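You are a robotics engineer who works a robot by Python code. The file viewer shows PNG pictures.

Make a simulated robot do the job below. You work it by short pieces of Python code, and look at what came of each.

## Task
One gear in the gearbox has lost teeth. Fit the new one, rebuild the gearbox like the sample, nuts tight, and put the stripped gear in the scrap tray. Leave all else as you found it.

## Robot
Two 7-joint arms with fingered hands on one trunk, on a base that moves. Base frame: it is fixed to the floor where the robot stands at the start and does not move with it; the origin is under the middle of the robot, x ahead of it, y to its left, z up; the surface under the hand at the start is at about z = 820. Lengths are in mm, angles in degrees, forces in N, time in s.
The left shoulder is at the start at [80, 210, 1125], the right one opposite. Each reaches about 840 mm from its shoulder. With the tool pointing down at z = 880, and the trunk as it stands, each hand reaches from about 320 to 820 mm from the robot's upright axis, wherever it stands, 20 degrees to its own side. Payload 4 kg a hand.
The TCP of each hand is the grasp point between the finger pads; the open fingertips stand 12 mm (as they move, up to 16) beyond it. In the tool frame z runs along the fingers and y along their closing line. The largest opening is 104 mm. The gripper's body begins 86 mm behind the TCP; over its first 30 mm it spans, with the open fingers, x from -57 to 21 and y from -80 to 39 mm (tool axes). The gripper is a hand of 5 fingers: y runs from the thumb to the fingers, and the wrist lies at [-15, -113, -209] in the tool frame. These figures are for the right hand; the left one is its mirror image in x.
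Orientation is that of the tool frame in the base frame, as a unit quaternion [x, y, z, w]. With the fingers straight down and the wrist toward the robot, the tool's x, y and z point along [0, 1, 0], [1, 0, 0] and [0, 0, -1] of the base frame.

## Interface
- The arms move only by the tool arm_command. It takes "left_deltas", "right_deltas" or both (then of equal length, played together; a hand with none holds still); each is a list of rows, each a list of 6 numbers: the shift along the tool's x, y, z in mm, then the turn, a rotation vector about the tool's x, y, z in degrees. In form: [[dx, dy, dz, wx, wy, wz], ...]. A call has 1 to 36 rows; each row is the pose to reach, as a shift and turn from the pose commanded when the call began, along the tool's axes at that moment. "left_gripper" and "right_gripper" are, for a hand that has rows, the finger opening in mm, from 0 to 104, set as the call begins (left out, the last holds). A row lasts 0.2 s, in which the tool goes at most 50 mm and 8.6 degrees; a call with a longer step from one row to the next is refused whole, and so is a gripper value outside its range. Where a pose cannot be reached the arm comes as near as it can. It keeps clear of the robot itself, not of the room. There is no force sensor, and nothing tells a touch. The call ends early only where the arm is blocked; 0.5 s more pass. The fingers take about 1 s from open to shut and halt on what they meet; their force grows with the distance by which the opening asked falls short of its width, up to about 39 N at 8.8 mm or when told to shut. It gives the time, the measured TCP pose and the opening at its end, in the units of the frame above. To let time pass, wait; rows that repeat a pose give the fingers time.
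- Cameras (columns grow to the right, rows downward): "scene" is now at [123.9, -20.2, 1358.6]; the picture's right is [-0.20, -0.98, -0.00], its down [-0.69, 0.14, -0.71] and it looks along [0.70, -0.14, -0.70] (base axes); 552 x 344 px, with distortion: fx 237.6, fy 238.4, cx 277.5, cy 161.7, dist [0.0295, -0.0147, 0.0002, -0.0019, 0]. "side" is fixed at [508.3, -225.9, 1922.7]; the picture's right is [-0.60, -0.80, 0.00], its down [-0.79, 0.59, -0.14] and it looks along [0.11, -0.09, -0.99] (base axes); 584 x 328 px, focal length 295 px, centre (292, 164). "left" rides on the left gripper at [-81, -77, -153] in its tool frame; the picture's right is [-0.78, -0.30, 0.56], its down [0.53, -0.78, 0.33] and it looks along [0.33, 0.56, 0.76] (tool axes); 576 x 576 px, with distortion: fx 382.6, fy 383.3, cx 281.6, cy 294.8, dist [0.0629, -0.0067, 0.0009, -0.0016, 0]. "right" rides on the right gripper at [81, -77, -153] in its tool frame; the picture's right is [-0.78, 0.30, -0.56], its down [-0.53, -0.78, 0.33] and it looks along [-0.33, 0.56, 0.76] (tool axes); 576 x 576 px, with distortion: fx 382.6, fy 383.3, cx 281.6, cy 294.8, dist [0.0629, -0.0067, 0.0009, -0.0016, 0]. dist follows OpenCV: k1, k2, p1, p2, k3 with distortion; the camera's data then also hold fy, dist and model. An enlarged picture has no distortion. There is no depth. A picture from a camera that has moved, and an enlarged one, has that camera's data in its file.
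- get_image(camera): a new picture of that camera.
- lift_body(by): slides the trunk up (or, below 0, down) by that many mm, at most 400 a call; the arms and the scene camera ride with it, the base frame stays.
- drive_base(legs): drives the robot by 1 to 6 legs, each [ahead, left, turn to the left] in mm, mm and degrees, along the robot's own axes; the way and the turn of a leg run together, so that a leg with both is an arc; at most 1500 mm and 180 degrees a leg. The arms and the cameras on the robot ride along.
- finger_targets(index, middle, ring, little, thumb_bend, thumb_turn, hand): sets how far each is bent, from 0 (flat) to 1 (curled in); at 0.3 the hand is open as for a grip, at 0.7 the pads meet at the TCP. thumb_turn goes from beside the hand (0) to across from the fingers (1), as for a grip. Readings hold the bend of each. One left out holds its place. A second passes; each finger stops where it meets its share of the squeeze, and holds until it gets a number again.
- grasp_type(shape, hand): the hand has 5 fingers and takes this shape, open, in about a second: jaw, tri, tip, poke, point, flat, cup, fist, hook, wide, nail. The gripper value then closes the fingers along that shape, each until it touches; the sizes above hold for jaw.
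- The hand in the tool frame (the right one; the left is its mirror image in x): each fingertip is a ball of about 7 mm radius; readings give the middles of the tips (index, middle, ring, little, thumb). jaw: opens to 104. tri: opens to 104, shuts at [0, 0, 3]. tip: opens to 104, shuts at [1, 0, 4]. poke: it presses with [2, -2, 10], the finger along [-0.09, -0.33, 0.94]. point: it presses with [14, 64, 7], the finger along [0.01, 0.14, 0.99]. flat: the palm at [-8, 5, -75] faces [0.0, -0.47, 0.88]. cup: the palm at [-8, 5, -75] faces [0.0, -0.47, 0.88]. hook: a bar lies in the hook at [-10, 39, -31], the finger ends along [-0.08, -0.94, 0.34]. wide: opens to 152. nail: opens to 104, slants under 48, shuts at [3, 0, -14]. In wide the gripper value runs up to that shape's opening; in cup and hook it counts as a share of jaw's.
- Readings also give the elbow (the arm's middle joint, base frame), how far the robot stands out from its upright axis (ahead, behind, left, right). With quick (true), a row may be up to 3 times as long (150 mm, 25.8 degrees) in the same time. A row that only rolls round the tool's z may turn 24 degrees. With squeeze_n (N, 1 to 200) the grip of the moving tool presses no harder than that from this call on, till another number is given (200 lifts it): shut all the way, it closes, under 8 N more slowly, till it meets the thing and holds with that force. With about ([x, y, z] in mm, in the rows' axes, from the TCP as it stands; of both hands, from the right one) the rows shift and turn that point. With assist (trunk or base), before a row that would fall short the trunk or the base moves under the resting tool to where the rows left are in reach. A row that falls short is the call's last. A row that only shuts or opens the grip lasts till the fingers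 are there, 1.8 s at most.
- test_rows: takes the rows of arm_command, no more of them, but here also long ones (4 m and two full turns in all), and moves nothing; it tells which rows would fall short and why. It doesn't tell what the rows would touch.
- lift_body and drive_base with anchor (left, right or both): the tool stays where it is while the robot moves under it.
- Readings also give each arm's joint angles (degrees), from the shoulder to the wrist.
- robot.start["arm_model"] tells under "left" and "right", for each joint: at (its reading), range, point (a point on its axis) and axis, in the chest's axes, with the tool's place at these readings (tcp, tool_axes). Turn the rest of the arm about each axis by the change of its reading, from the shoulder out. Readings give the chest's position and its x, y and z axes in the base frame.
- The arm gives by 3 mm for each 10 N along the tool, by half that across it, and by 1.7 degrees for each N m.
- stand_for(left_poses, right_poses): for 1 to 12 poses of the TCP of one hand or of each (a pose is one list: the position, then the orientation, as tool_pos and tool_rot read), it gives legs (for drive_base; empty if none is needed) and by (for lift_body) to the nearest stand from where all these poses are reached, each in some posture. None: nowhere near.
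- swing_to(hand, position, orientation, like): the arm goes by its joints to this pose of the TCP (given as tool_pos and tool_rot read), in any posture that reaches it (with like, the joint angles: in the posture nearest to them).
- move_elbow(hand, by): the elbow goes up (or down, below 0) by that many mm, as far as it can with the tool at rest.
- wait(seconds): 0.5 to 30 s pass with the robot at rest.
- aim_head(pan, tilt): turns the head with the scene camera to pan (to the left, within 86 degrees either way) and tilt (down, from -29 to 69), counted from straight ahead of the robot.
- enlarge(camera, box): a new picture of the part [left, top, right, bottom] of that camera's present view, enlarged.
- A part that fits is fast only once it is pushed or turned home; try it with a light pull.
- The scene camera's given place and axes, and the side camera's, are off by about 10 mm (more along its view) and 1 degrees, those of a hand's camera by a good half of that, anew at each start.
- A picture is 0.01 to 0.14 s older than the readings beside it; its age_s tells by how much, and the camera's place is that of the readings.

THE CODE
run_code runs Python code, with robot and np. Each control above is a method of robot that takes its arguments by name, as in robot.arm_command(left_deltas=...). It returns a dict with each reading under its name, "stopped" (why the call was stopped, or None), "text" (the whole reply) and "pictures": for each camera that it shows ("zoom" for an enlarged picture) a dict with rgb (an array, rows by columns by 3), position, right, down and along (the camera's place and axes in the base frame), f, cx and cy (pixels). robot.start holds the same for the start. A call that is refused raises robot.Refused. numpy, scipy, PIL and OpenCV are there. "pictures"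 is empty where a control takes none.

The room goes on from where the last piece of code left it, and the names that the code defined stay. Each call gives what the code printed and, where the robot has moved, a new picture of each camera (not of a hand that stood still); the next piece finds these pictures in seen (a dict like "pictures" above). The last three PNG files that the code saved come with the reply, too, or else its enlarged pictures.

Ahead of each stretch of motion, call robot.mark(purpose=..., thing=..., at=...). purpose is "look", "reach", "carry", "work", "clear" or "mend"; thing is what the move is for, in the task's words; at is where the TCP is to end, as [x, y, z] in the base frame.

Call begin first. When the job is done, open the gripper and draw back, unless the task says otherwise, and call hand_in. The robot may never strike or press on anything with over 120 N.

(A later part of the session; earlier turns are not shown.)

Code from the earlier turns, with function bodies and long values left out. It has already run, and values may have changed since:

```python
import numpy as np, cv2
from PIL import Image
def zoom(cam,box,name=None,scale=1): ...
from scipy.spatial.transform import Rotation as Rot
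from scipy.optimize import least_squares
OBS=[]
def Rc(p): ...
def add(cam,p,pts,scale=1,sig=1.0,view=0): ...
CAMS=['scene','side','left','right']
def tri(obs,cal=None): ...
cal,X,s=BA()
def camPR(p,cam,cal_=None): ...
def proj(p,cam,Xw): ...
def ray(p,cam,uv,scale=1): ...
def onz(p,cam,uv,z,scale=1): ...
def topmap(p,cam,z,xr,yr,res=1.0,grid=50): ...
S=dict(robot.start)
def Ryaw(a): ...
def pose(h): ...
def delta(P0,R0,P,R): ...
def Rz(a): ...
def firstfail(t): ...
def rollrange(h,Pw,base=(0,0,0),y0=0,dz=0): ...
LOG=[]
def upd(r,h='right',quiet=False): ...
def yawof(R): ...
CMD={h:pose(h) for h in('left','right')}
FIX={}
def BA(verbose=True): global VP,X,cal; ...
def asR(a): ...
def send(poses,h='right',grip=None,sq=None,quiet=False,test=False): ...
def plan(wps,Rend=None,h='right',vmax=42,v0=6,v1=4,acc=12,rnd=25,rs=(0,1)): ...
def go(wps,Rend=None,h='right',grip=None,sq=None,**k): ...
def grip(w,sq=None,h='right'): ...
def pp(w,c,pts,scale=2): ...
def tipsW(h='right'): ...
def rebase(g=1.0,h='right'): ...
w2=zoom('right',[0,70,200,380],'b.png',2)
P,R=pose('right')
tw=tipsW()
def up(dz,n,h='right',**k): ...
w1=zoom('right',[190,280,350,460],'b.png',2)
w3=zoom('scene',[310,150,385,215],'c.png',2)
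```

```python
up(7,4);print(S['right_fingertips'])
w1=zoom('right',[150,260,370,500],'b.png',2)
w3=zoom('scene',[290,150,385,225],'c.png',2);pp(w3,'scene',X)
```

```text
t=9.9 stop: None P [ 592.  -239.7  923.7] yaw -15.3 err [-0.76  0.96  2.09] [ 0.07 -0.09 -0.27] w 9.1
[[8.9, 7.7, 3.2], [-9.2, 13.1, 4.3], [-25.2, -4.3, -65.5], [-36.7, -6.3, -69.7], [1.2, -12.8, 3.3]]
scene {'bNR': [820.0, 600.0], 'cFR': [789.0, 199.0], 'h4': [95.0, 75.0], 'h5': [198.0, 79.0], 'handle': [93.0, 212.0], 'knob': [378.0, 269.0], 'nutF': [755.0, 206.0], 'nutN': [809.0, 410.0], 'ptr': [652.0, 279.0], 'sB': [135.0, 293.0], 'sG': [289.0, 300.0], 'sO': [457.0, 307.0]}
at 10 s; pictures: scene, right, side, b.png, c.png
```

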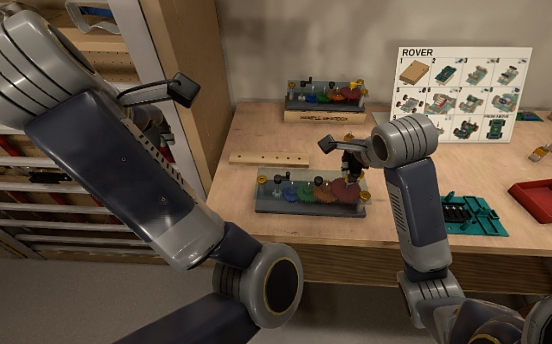

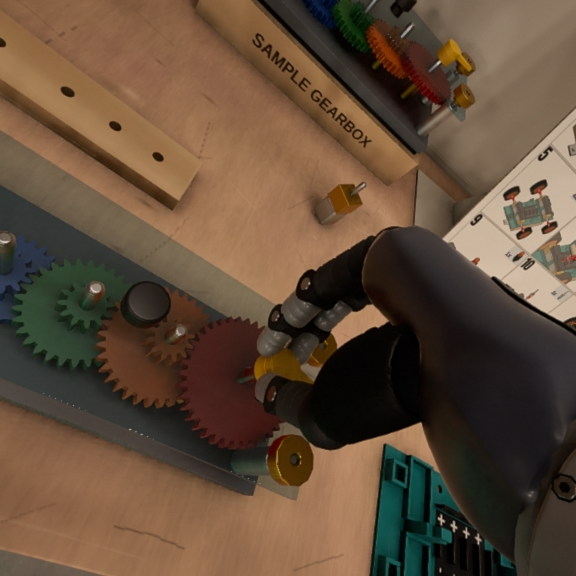

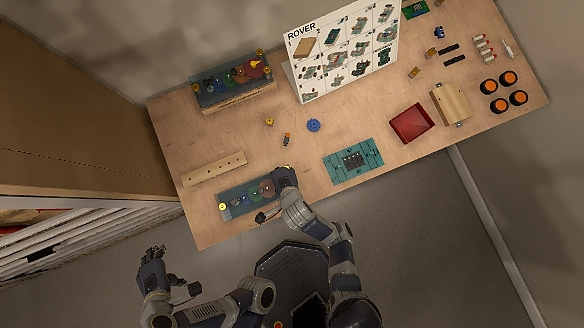

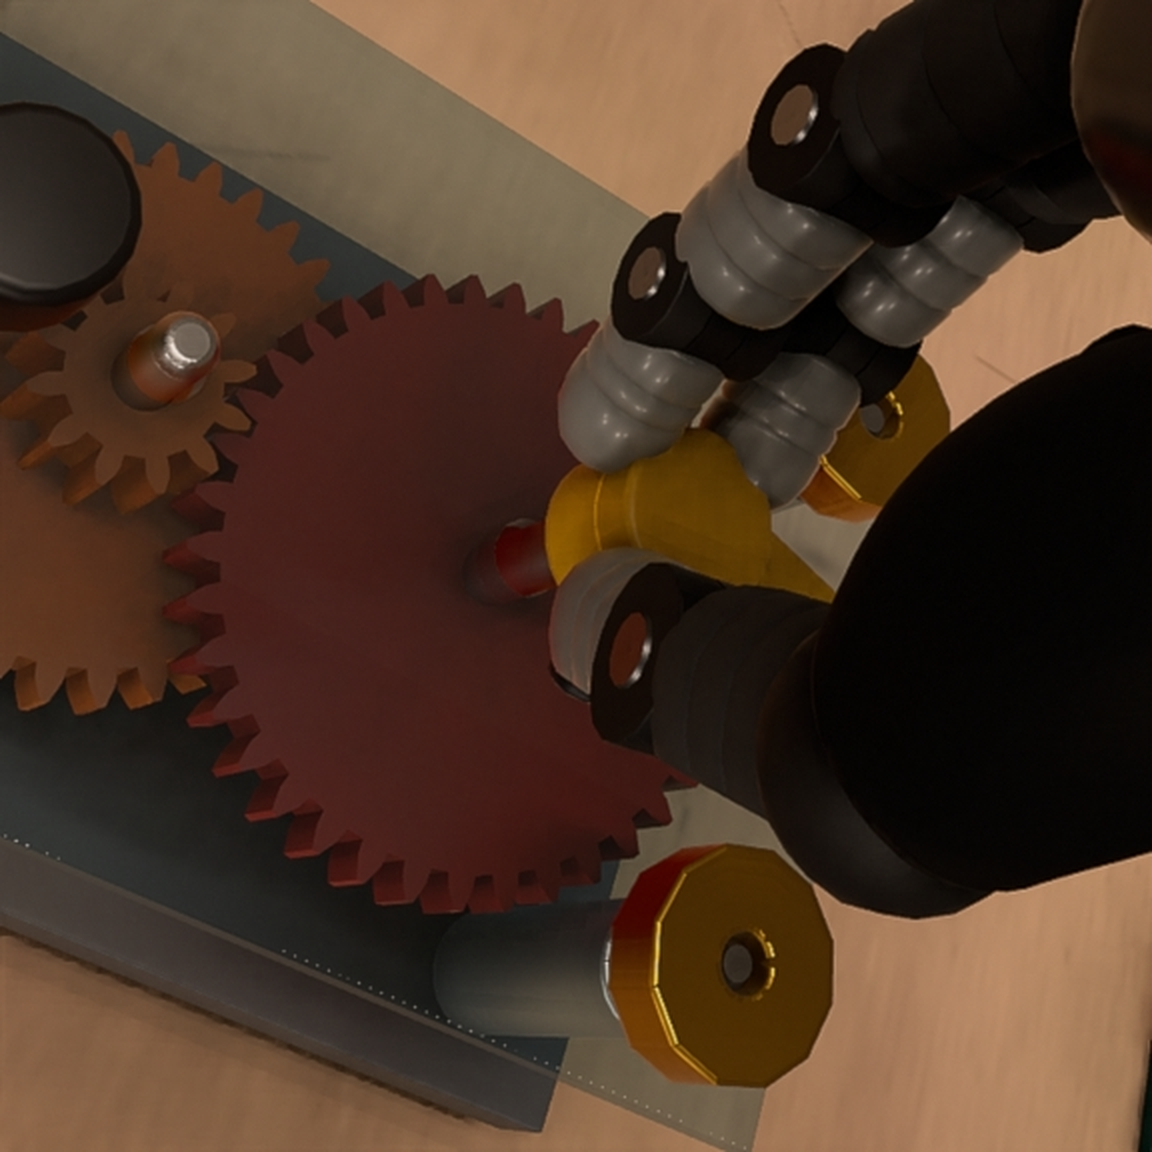

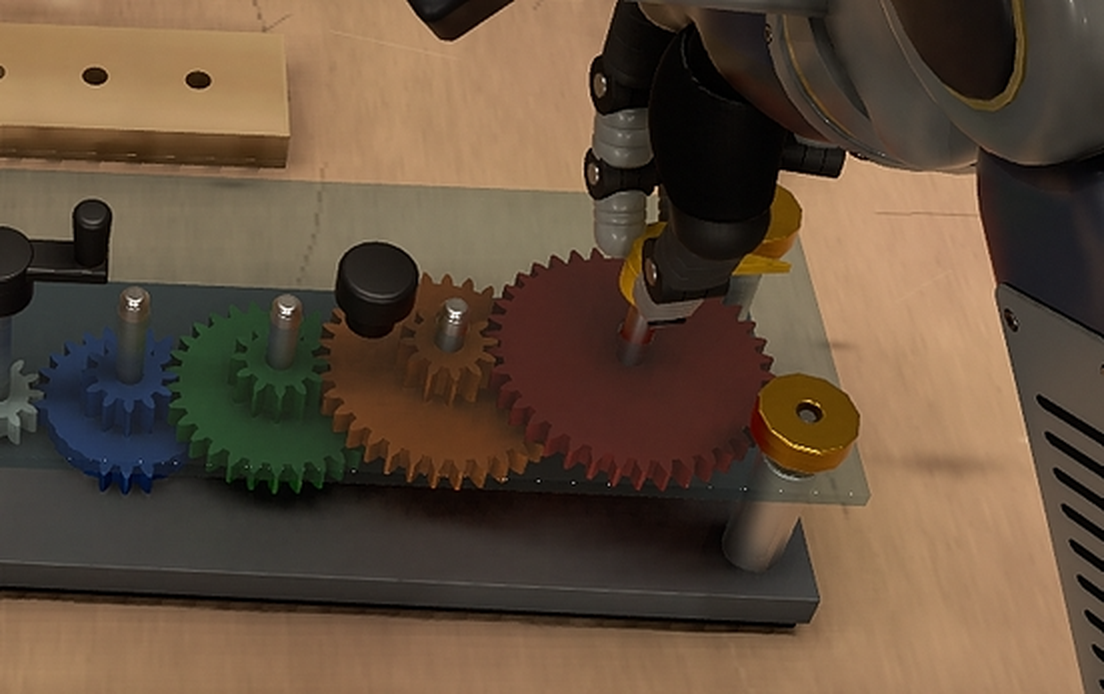

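```python
CIT=[]
def camtool(p,h='right'):
    P,R=pose(h);CIT.append((R.T@(p['position']-P),Rot.from_matrix(R.T@Rc(p))))
    t=np.mean([c[0] for c in CIT],0);Q=Rot.concatenate([c[1] for c in CIT]).mean().as_matrix()
    Rt=Rc(p)@Q.T;return p['position']-Rt@t,Rt
robot.mark(purpose='carry',thing='pointer',at=[593,-241,940])
r=up(18,3)
w1=zoom('right',[150,260,370,500],'a.png',2);print(camtool(w1)[0],CIT[-1][0])
w2=zoom('right',[60,100,260,300],'b.png',2);pp(w2,'right',X)
w3=zoom('scene',[290,150,385,225],'c.png',2);pp(w3,'scene',X)
```

```text
t=10.9 stop: None P [ 592.4 -240.5  940.8] yaw -15.3 err [-0.36  0.16  1.19] [ 0.07 -0.09 -0.27] w 9.9
[ 592.4 -240.5  940.8] [  82.26  -77.57 -153.86]
right {'h3': [32.0, 85.0], 'h4': [280.0, 257.0], 'h5': [510.0, 415.0]}
scene {'bNR': [821.0, 598.0], 'cFR': [789.0, 197.0], 'h4': [94.0, 73.0], 'h5': [198.0, 77.0], 'handle': [93.0, 209.0], 'knob': [378.0, 266.0], 'nutF': [756.0, 203.0], 'nutN': [810.0, 408.0], 'ptr': [653.0, 277.0], 'sB': [135.0, 290.0], 'sG': [288.0, 297.0], 'sO': [457.0, 304.0]}
at 11 s; pictures: scene, right, side, a.png, b.png, c.png
```

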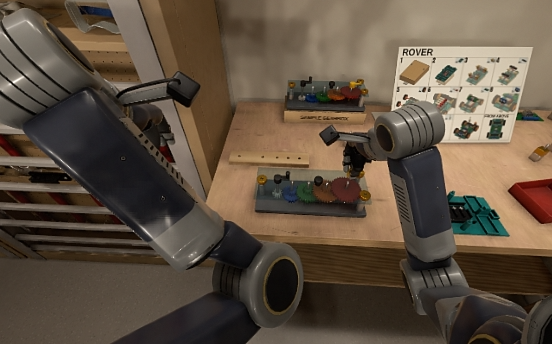

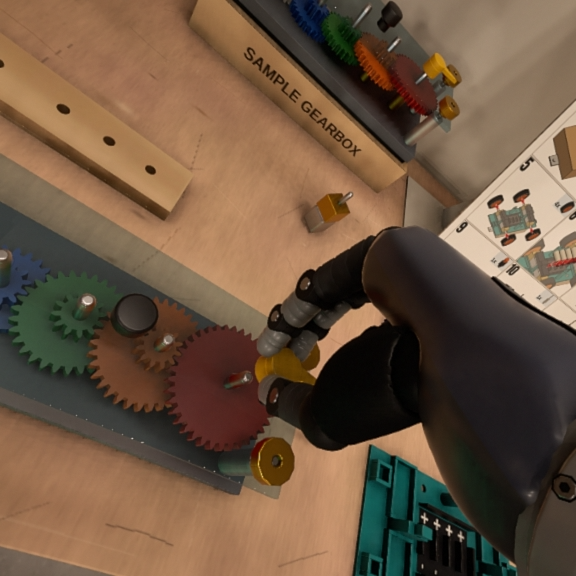

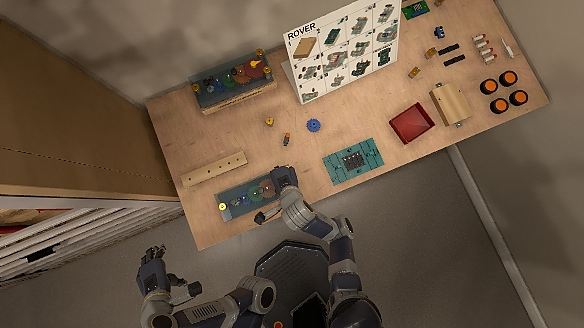

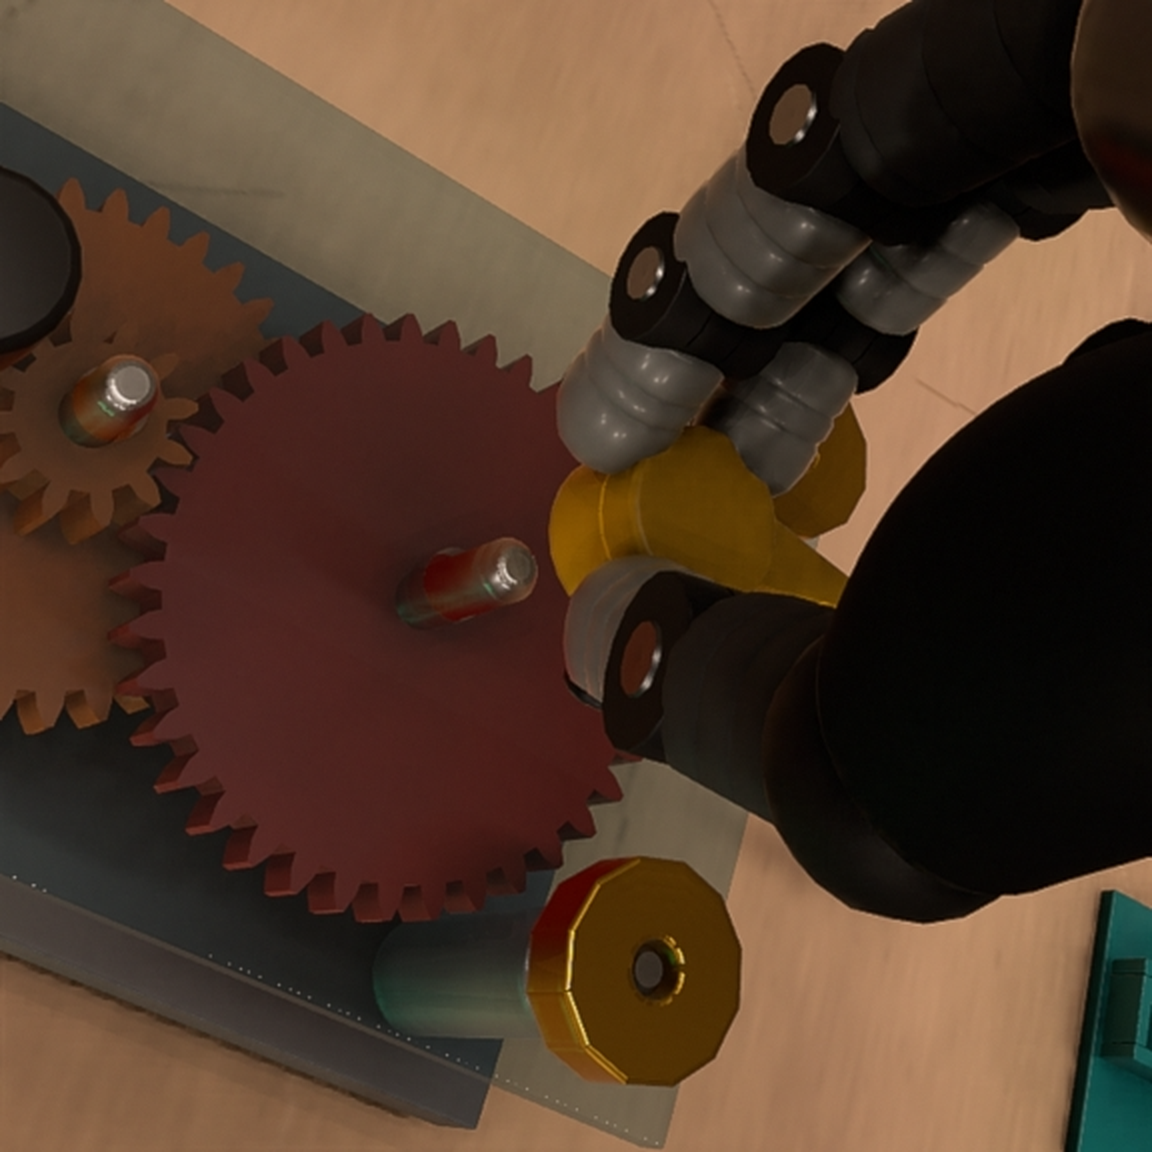

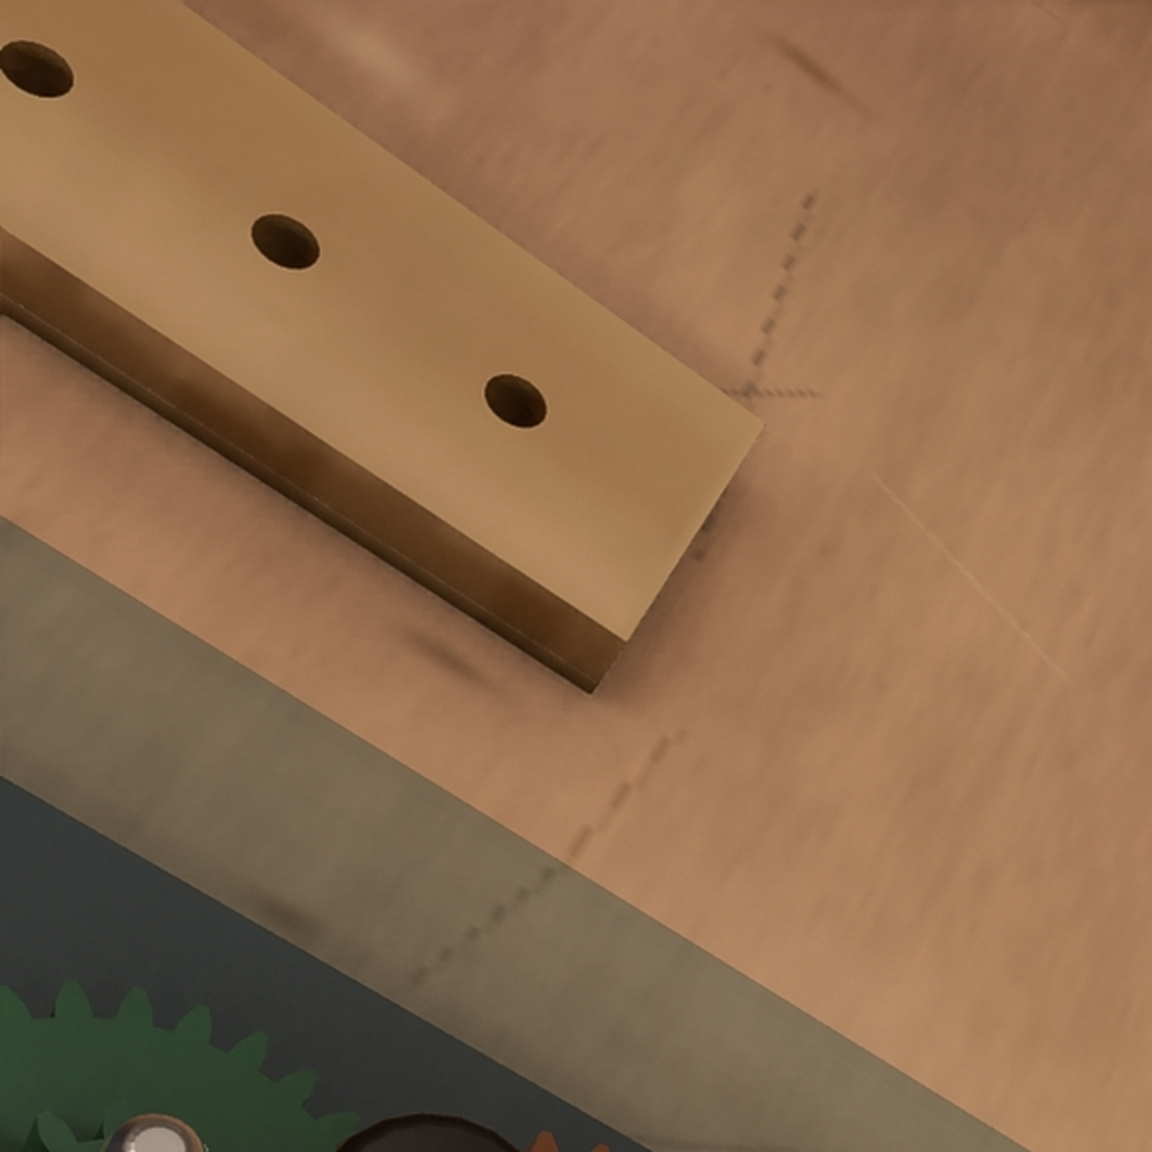

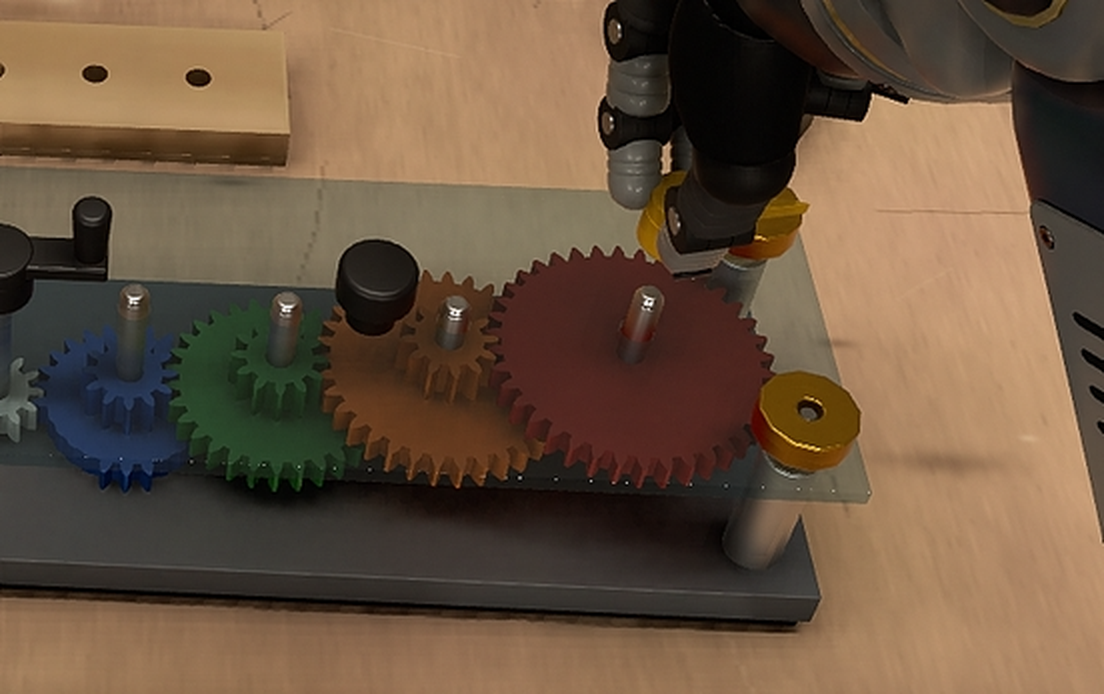

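```python
import inspect
add('right',w1,dict(sO=(130,382),sR=(515,565),nutN=(657,968)),2,view=4)
add('right',w2,dict(h3=(36,69),h4=(285,241),h5=(515,400),rkB=(592,693),rkT=(627,640),rkF=(765,425),scr=(875,476)),2,view=4)
add('scene',w3,dict(sB=(135,291),sG=(288,298),sO=(456,302),sR=(650,293),knob=(378,265),nutN=(810,408),h4=(95,73),h5=(198,77),rkB=(286,164),rkT=(290,134),rkF=(286,32),scr=(331,31)),2,view=4)
VS={'scene':np.array([.25,.25,.25,.04,.04,.04]),'left':np.array([.5,.5,.5,.15,.15,.15]),'right':np.array([.5,.5,.5,.15,.15,.15])}
def BA(verbose=True):
    global cal,X,VP
    cnt={}
    for o in OBS: cnt[o['name']]=cnt.get(o['name'],0)+1
    names=sorted(n for n in cnt if cnt[n]>1 and n not in FIX)
    ob=[o for o in OBS if o['name'] in FIX or cnt[o['name']]>1]
    views=sorted({(o['cam'],o['view']) for o in ob if o['cam']!='side'})
    X0=np.array([tri([o for o in OBS if o['name']==n],cal) for n in names])
    nv=len(views);allN=names+list(FIX)
    ci=np.array([CAMS.index(o['cam']) for o in ob]);pi=np.array([allN.index(o['name']) for o in ob])
    vi=np.array([views.index((o['cam'],o['view'])) if (o['cam']!='side' and o['name'] not in FIX) else nv for o in ob])
    Rs=np.array([o['R'] for o in ob]);Ps=np.array([o['pos'] for o in ob]);xy=np.array([[o['x'],o['y']] for o in ob]);wt=np.array([o['f']/o['sig'] for o in ob])
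    FX=np.array(list(FIX.values())).reshape(-1,3)
    sc=np.concatenate([(1 if c in('scene','side') else .55)*np.array([6,6,10,.6,.6,.6]) for c in CAMS])
    vs=np.array([VS[v[0]] for v in views])
    def rep(x):
        C=x[:24].reshape(4,6)[ci]+np.r_[x[24:24+6*nv].reshape(-1,6),np.zeros((1,6))][vi]
        XX=np.r_[x[24+6*nv:].reshape(-1,3),FX][pi]
        q=np.einsum('nji,nj->ni',Rs,XX-Ps)-C[:,:3]
        q=Rot.from_rotvec(np.radians(C[:,3:])).inv().apply(q)
        return (q[:,:2]/q[:,2:]-xy)*wt[:,None]
    def res(x):
        return np.r_[rep(x).ravel(),x[:24]/sc,(x[24:24+6*nv].reshape(-1,6)/vs).ravel()]
    s=least_squares(res,np.r_[np.concatenate([cal[c] for c in CAMS]),np.zeros(6*nv),X0.ravel()],loss='soft_l1',f_scale=2)
    cal={c:s.x[6*i:6*i+6] for i,c in enumerate(CAMS)};X=dict(zip(names,s.x[24+6*nv:].reshape(-1,3)))
    VP=dict(zip(views,s.x[24:24+6*nv].reshape(-1,6)))
    e=rep(s.x)
    cov=np.linalg.inv(s.jac.T@s.jac);sd=np.sqrt(np.diag(cov))
    if verbose:
        for i,c in enumerate(CAMS): print(c,cal[c],'sd',sd[6*i:6*i+6])
        print('rms',np.sqrt((e**2).mean()),'worst',[(ob[i]['name'],ob[i]['cam'],ob[i]['view'],e[i].round(1)) for i in np.argsort(-np.abs(e).max(1))[:4]])
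        for i,k in enumerate(names):
            if k[0]!='S': print(k,X[k],sd[24+6*nv+3*i:][:3])
BA()
for k,v in VP.items(): print(k,v)
```

```text
scene [ 2.91 -4.59  8.48 -0.15 -0.39 -0.61] sd [2.01 2.   2.32 0.17 0.17 0.18]
side [ 0.7  -0.03 -1.71 -0.25  0.04 -0.23] sd [3.96 4.39 3.67 0.25 0.22 0.15]
left [-0.68 -4.84  0.88  0.42  0.03 -0.31] sd [1.85 1.71 2.11 0.22 0.22 0.23]
right [  1.41  -2.18 -10.84   0.1    0.22   0.4 ] sd [0.77 0.74 1.72 0.17 0.19 0.16]
rms 0.42710933463178613 worst [('fi0', 'right', 1, array([2.7, 0.3])), ('ft0', 'right', 1, array([ 2.2, -1. ])), ('sO', 'right', 4, array([0.1, 1.7])), ('fm0', 'right', 1, array([1.5, 0.4]))]
bNR [ 531.02 -279.28  838.24] [1.12 0.98 1.69]
cFL [700.79 -29.93 886.16] [1.41 1.06 1.87]
cFR [ 631.89 -304.73  886.58] [1.12 0.91 1.66]
crank [637.01 -71.58 907.72] [1.27 0.98 1.74]
h2 [791.08 -54.08 835.57] [1.78 1.18 2.32]
h3 [780.1  -97.7  835.59] [1.5  1.06 1.89]
h4 [ 771.56 -131.66  835.58] [1.49 1.03 1.9 ]
h5 [ 762.69 -165.54  836.03] [1.44 1.   1.86]
handle [631.42 -96.2  924.64] [1.22 0.96 1.65]
knob [ 611.77 -170.89  907.77] [0.99 0.85 1.45]
mot [ 805.55 -345.59  882.87] [1.57 1.14 1.78]
nutF [ 620.35 -285.45  899.94] [0.95 0.86 1.36]
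nutL [646.86 -32.8  899.43] [1.26 1.02 1.78]
nutN [ 550.52 -268.12  900.21] [0.92 0.85 1.35]
ptr [ 594.15 -241.78  907.82] [0.92 0.83 1.34]
rkB [ 730.19 -188.44  822.16] [2.96 1.29 4.04]
rkF [ 776.65 -200.12  838.38] [5.16 1.79 5.61]
rkT [ 732.5  -189.04  834.28] [3.17 1.32 4.15]
sB [ 627.97 -108.4   893.03] [1.08 0.92 1.59]
sG [ 617.51 -149.01  893.06] [1.02 0.88 1.52]
sO [ 606.63 -193.71  892.83] [0.95 0.85 1.4 ]
sR [ 593.77 -242.38  901.58] [1.11 1.2  2.07]
scr [ 800.11 -226.26  812.96] [7.21 2.78 7.74]
('left', 0) [ 0.08 -0.02 -0.03  0.03  0.04 -0.05]
('left', 1) [-0.09 -0.07  0.04  0.05 -0.03 -0.01]
('right', 0) [-0.03 -0.21 -0.02  0.02 -0.07 -0.06]
('right', 1) [ 0.58  0.84 -0.24 -0.    0.15 -0.03]
('right', 2) [-0.17 -0.6  -0.01  0.07 -0.07  0.03]
('right', 3) [-0.67 -0.25  0.13 -0.01 -0.03  0.06]
('right', 4) [-0.36  0.78 -0.03 -0.19 -0.14  0.08]
('scene', 0) [ 0.05 -0.15  0.05  0.01  0.02  0.01]
('scene', 1) [ 0.01  0.07 -0.09  0.    0.   -0.01]
('scene', 2) [-0.   -0.    0.02  0.   -0.   -0.  ]
('scene', 3) [-0.01 -0.02  0.02  0.   -0.   -0.  ]
('scene', 4) [ 0.01  0.01 -0.01  0.   -0.   -0.  ]
at 11 s; pictures: none, as the robot has not moved
```

```python
def frame():
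    global O,U,V,HEAD
    O=X['nutL'].copy();O[2]=0
    d=(X['nutF']+X['nutN'])/2-X['nutL'];d[2]=0;U=d/np.linalg.norm(d);V=np.array([-U[1],U[0],0]);HEAD=np.degrees(np.arctan2(V[1],V[0]))
def G(u,v,z): return O+u*U+v*V+[0,0,z]
def toG(P): return np.array([(P-O)@U,(P-O)@V,P[2]])
frame();print(HEAD)
for k in X:
    if k[0]!='S':print(k,toG(X[k]))
PARK={'ptr':(375,88),'crank':(440,88),'nutN':(335,-58),'nutF':(335,-3),'nutL':(335,52)}
pS=seen
im=topmap(zoom('side',[240,70,450,215]),'side',823,(400,900),(-900,-250),0.6).copy()
def m2(P,xr=900,yr=-250,res=.6): return (int((yr-P[1])/res),int((xr-P[0])/res))
for k,(u,v) in PARK.items(): cv2.circle(im,m2(G(u,v,0)),20,(255,0,0),2)
for (u,v,r) in [(520,85,36),(605,85,32)]: cv2.circle(im,m2(G(u,v,0)),int(r/.6),(255,0,0),2)
cv2.polylines(im,[np.array([m2(G(u,v,0)) for u,v in [(480,137),(768,137),(768,242),(480,242)]])],True,(255,0,0),2)
Image.fromarray(im).save('a.png')
```

```text
-14.131679322020045
bNR [267.31 -52.16 838.24]
cFL [-15.95  51.6  886.16]
cFR [267.35  51.87 886.58]
crank [ 40.01  -0.08 907.72]
h2 [-14.57 145.05 835.57]
h3 [ 30.4  145.05 835.59]
h4 [ 65.42 145.06 835.58]
h5 [100.44 144.73 836.03]
handle [ 65.25   0.5  924.64]
knob [142.48  -0.32 907.77]
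mot [264.58 230.25 882.87]
nutF [251.48  35.97 899.94]
nutL [  0.     0.   899.43]
nutN [251.72 -35.97 900.21]
ptr [215.52  -0.1  907.82]
rkB [130.58 118.8  822.16]
rkF [130.57 166.71 838.38]
rkT [130.6  121.2  834.28]
sB [ 77.93   0.14 893.03]
sG [119.86  -0.1  893.06]
sO [165.86   0.27 892.83]
sR [216.2   -0.32 901.58]
scr [150.19 195.84 812.96]
at 11 s; pictures: a.png
```

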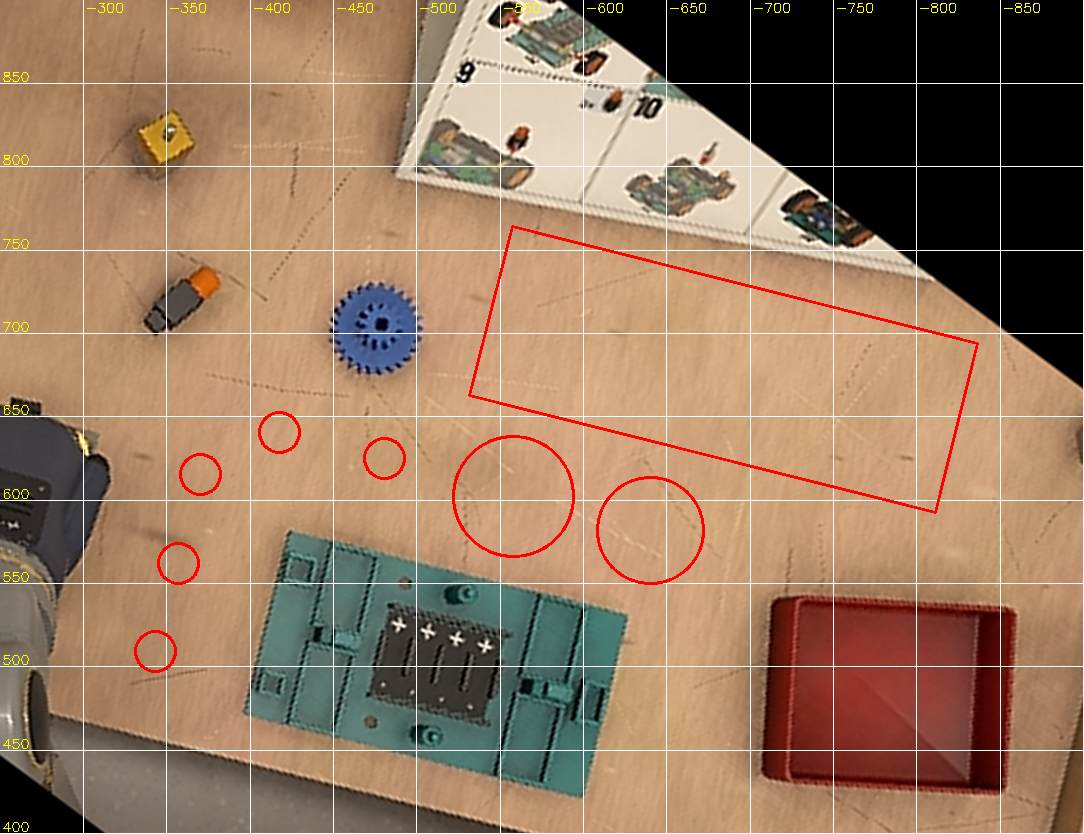

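```python
rebase(.5)
T=G(375,88,838.5)
robot.mark(purpose='carry',thing='pointer',at=list(T))
go([G(330,66,940),G(375,88,880),T],-14.1,v1=3,acc=10,rnd=40)
w1=zoom('right',[190,280,350,460],'a.png',2)
def zat(cam,P,half,name=None,scale=2):
    p=robot.get_image(camera=cam)['pictures'][cam]
    u=proj(p,cam,P)[0];H,W=p['rgb'].shape[:2];hy=half*H/W
    x0=int(np.clip(u[0]-half,0,W-2*half));y0=int(np.clip(u[1]-hy,0,H-2*hy))
    return zoom(cam,[x0,y0,int(x0+2*half),int(y0+2*hy)],name,scale)
w3=zat('scene',T,46,'c.png');pp(w3,'scene',tipsW())
```

```text
t=13.1 stop: None P [ 640.9 -417.9  840.4] yaw -14.2 err [0.26 0.04 1.9 ] [ 0.39 -0.13 -0.12] w 9.9
scene {'idx': [511.0, 332.0], 'mid': [584.0, 320.0], 'thb': [574.0, 398.0]}
at 13 s; pictures: scene, right, side, a.png, c.png
```

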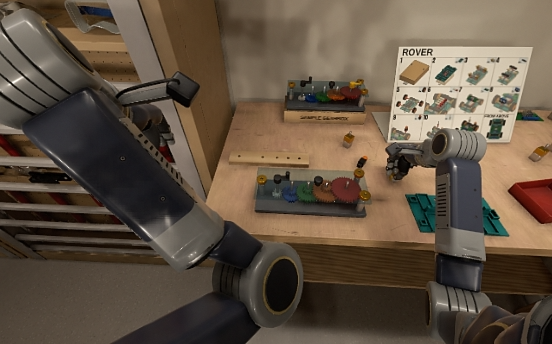

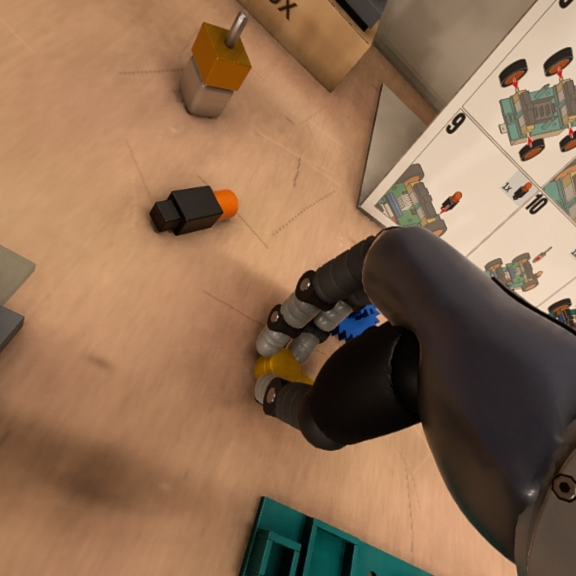

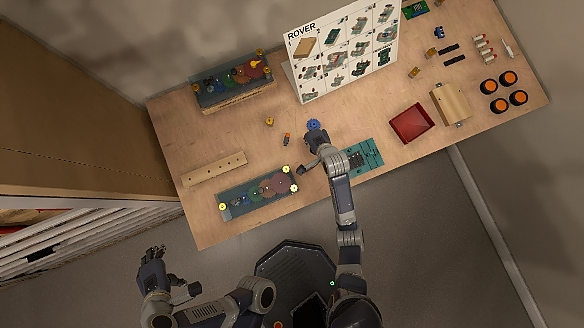

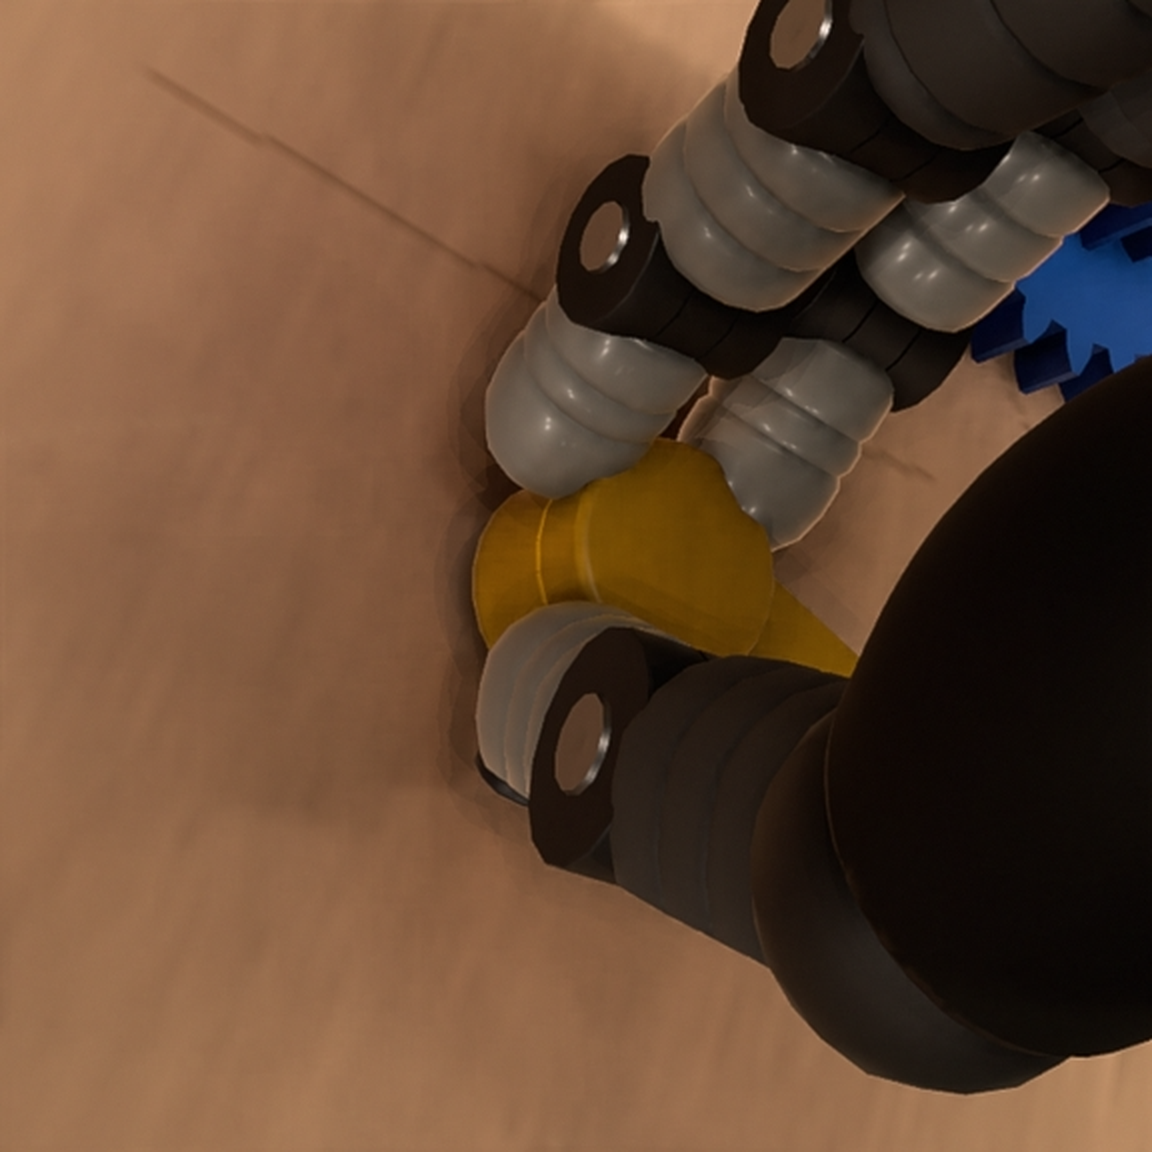

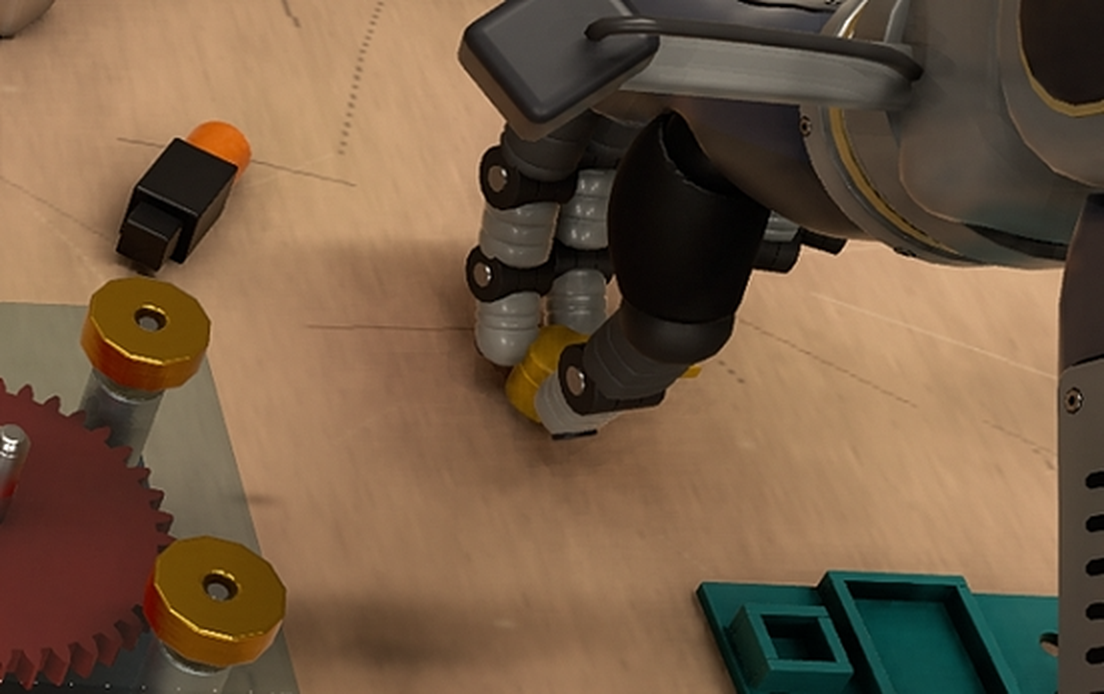

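```python
def tri2(lst):
    A=np.zeros((3,3));b=np.zeros(3);rs=[]
    for p,c,uv in lst:
        P,d=ray(p,c,uv,2);M=np.eye(3)-np.outer(d,d);A+=M;b+=M@P;rs.append((P,M))
    x=np.linalg.solve(A,b);return x,[round(float(np.linalg.norm(M@(x-P))),2) for P,M in rs]
print(tri2([(w1,'right',(147,70)),(w3,'scene',(306,327))]))
w2=zoom('right',[130,130,350,330],'b.png',2)
print(camtool(w1)[0],CIT[-1][0])
```

```text
(array([ 676.4 , -374.8 ,  818.37]), [0.22, 0.22])
[ 640.33 -417.21  838.64] [  83.56  -79.11 -150.14]
at 13 s; pictures: b.png
```

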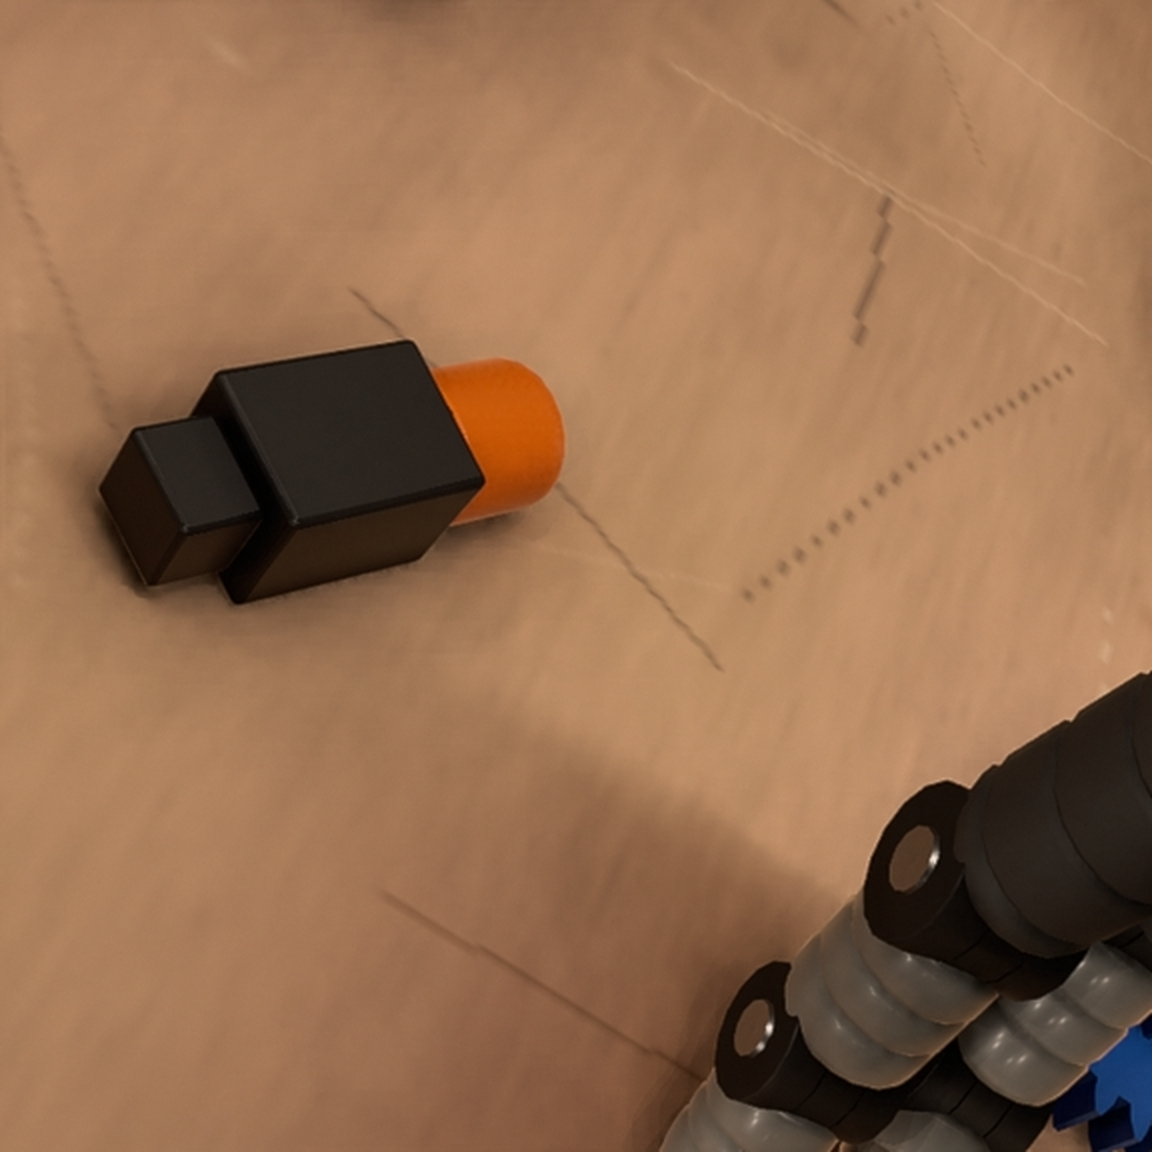

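```python
r=robot.get_image(camera='right');print(r.keys(),r['text']);print({a:b for a,b in r['pictures']['right'].items() if a!='rgb'})
print({a:b for a,b in w1.items() if a!='rgb'})
print({a:b for a,b in seen['right'].items() if a!='rgb'})
print(S['right_tool_pos'],S['right_tool_rot'],S['chest position'],S['right_joint angles'])
for l in LOG: print(l['time_s'],l['right_tool_pos'],l['right_tool_rot'],l['left_tool_pos'],l['left_tool_rot'],l['chest position'])
for uvr,uvs in [((722,669),(355,185)),((350,288),(119,139)),((747,596),(341,152))]:
    print(tri2([(w2,'right',uvr),(w3,'scene',uvs)]))
```

```text
dict_keys(['stopped', 'text', 'taken', 'pictures']) taken
{'position': array([ 584.4, -318.5,  991.1]), 'right': array([ 0.09, -0.83,  0.55]), 'down': array([-0.88, -0.33, -0.34]), 'along': array([ 0.46, -0.46, -0.76]), 'f': 382.6, 'cx': 281.6, 'cy': 294.8, 'fy': 383.3, 'dist': array([ 0.06, -0.01,  0.  , -0.  ,  0.  ]), 'model': 'radial', 'age_s': 0.043}
{'position': array([ 584.4, -318.5,  991.1]), 'right': array([ 0.09, -0.83,  0.55]), 'down': array([-0.88, -0.33, -0.34]), 'along': array([ 0.46, -0.46, -0.76]), 'f': 1240.7, 'cx': 324.9, 'cy': 47.7, 'age_s': 0.043}
{'position': array([ 584.4, -318.5,  991.1]), 'right': array([ 0.09, -0.83,  0.55]), 'down': array([-0.88, -0.33, -0.34]), 'along': array([ 0.46, -0.46, -0.76]), 'f': 382.6, 'cx': 281.6, 'cy': 294.8, 'fy': 383.3, 'dist': array([ 0.06, -0.01,  0.  , -0.  ,  0.  ]), 'model': 'radial', 'age_s': 0.043}
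[640.9, -417.9, 840.4] [0.789, 0.614, 0.003, -0.002] [118.9, 29.3, 1124.8] [52.2, 37.8, -25.8, 88.0, 22.9, -84.7, -6.2]
1.9 [601.8, -332.1, 958.7] [0.708, 0.707, 0.0, -0.001] [574.3, 143.3, 1063.3] [0.708, 0.706, 0.0, -0.002] [118.3, 28.3, 1124.6]
2.8 [601.9, -332.2, 958.5] [0.708, 0.707, 0.0, -0.001] [574.6, 143.2, 1063.2] [0.708, 0.706, 0.0, -0.002] [118.4, 28.3, 1124.6]
5.1 [595.4, -242.9, 931.8] [0.819, 0.574, -0.001, -0.001] [574.6, 143.2, 1063.2] [0.708, 0.706, 0.0, -0.002] [118.3, 28.5, 1125.1]
6.1 [592.4, -240.5, 907.6] [0.794, 0.608, 0.001, 0.0] [574.6, 143.2, 1063.2] [0.708, 0.706, 0.0, -0.002] [118.3, 28.5, 1125.1]
7.8 [592.8, -240.4, 907.9] [0.795, 0.607, 0.0, 0.0] [574.8, 143.3, 1063.2] [0.708, 0.706, 0.0, -0.002] [118.5, 28.5, 1125.1]
8.8 [593.1, -241.2, 914.5] [0.794, 0.608, 0.0, 0.0] [573.7, 143.1, 1062.9] [0.708, 0.706, 0.0, -0.002] [120.2, 28.5, 1125.1]
9.9 [592.0, -239.7, 923.7] [0.795, 0.607, 0.001, 0.0] [573.2, 143.1, 1063.1] [0.708, 0.706, 0.0, -0.002] [118.6, 28.0, 1125.4]
10.9 [592.4, -240.5, 940.8] [0.795, 0.607, 0.001, 0.0] [573.2, 143.0, 1063.2] [0.708, 0.706, 0.0, -0.002] [119.0, 29.6, 1124.7]
13.1 [640.9, -417.9, 840.4] [0.789, 0.614, 0.003, -0.002] [573.2, 143.1, 1063.1] [0.708, 0.706, 0.0, -0.002] [118.9, 29.3, 1124.8]
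(array([ 719.96, -410.41,  819.89]), [0.15, 0.15])
(array([ 747.12, -355.64,  821.19]), [0.17, 0.17])
(array([ 731.56, -412.25,  820.56]), [0.03, 0.03])
at 13 s; pictures: none, as the robot has not moved
```

```python
up(-2.6,1)
wa=zoom('right',[190,280,350,460]);print(camtool(wa)[0],CIT[-1][0])
robot.mark(purpose='clear',thing='pointer',at=list(CMD['right'][0]+[0,0,40]))
grip(38)
wb=zoom('right',[190,280,350,460],'a.png',2);print(camtool(wb)[0],CIT[-1][0])
REC={'ptr_park':dict(cmd=CMD['right'],held=wa,open=wb)}
robot.mark(purpose='reach',thing='crank on the gearbox',at=list(G(40,0,935)))
P=CMD['right'][0]
go([P+[0,0,60],G(310,60,950),G(60,5,955),G(40,0,938)],-14.1,rnd=40)
w1=zoom('right',[150,260,370,500],'b.png',2);print(camtool(w1)[0],CIT[-1][0]);pp(w1,'right',{**X,**tipsW()})
w3=zat('scene',G(50,0,890),46,'c.png');pp(w3,'scene',{**X,**tipsW()})
```

```text
t=13.6 stop: None P [ 639.  -417.5  835.9] yaw -14.2 err [-1.64  0.44  0.  ] [ 0.39 -0.13 -0.12] w 10.1
[ 640.74 -417.68  836.75] [  83.49  -75.78 -153.14]
t=15.2 stop: None P [ 638.9 -417.6  835.7] yaw -14.2 err [-1.74  0.34 -0.2 ] [ 0.39 -0.13 -0.12] w 38.0
 tips [9.0, 25.7, 4.1] [-9.6, 25.8, 3.8] [-0.2, -26.8, 2.9]
[ 640.18 -417.65  836.37] [  83.62  -75.71 -153.24]
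t=18.3 stop: None P [636.6 -71.4 938.8] yaw -14.2 err [-0.5   0.19  0.8 ] [ 0.23 -0.11 -0.12] w 38.0
[636.45 -71.03 938.68] [  83.18  -77.31 -152.7 ]
right {'cFL': [248.0, 62.0], 'crank': [540.0, 576.0], 'h4': [705.0, 33.0], 'h5': [841.0, 129.0], 'handle': [789.0, 644.0], 'knob': [1144.0, 919.0], 'nutL': [224.0, 429.0], 'rkB': [879.0, 329.0], 'rkF': [979.0, 122.0], 'rkT': [921.0, 302.0], 'sB': [718.0, 725.0], 'sG': [951.0, 857.0], 'scr': [991.0, 111.0], 'idx': [668.0, 297.0], 'mid': [777.0, 368.0], 'thb': [592.0, 773.0]}
scene {'cFL': [279.0, 175.0], 'crank': [513.0, 293.0], 'h2': [334.0, 53.0], 'h3': [505.0, 60.0], 'h4': [638.0, 65.0], 'h5': [772.0, 70.0], 'handle': [636.0, 241.0], 'knob': [1006.0, 315.0], 'nutL': [324.0, 311.0], 'rkB': [886.0, 183.0], 'rkF': [885.0, 11.0], 'rkT': [890.0, 143.0], 'sB': [691.0, 346.0], 'sG': [889.0, 355.0], 'scr': [943.0, 9.0], 'idx': [476.0, 114.0], 'mid': [555.0, 118.0], 'thb': [506.0, 302.0]}
at 18 s; pictures: scene, right, side, a.png, b.png, c.png
```

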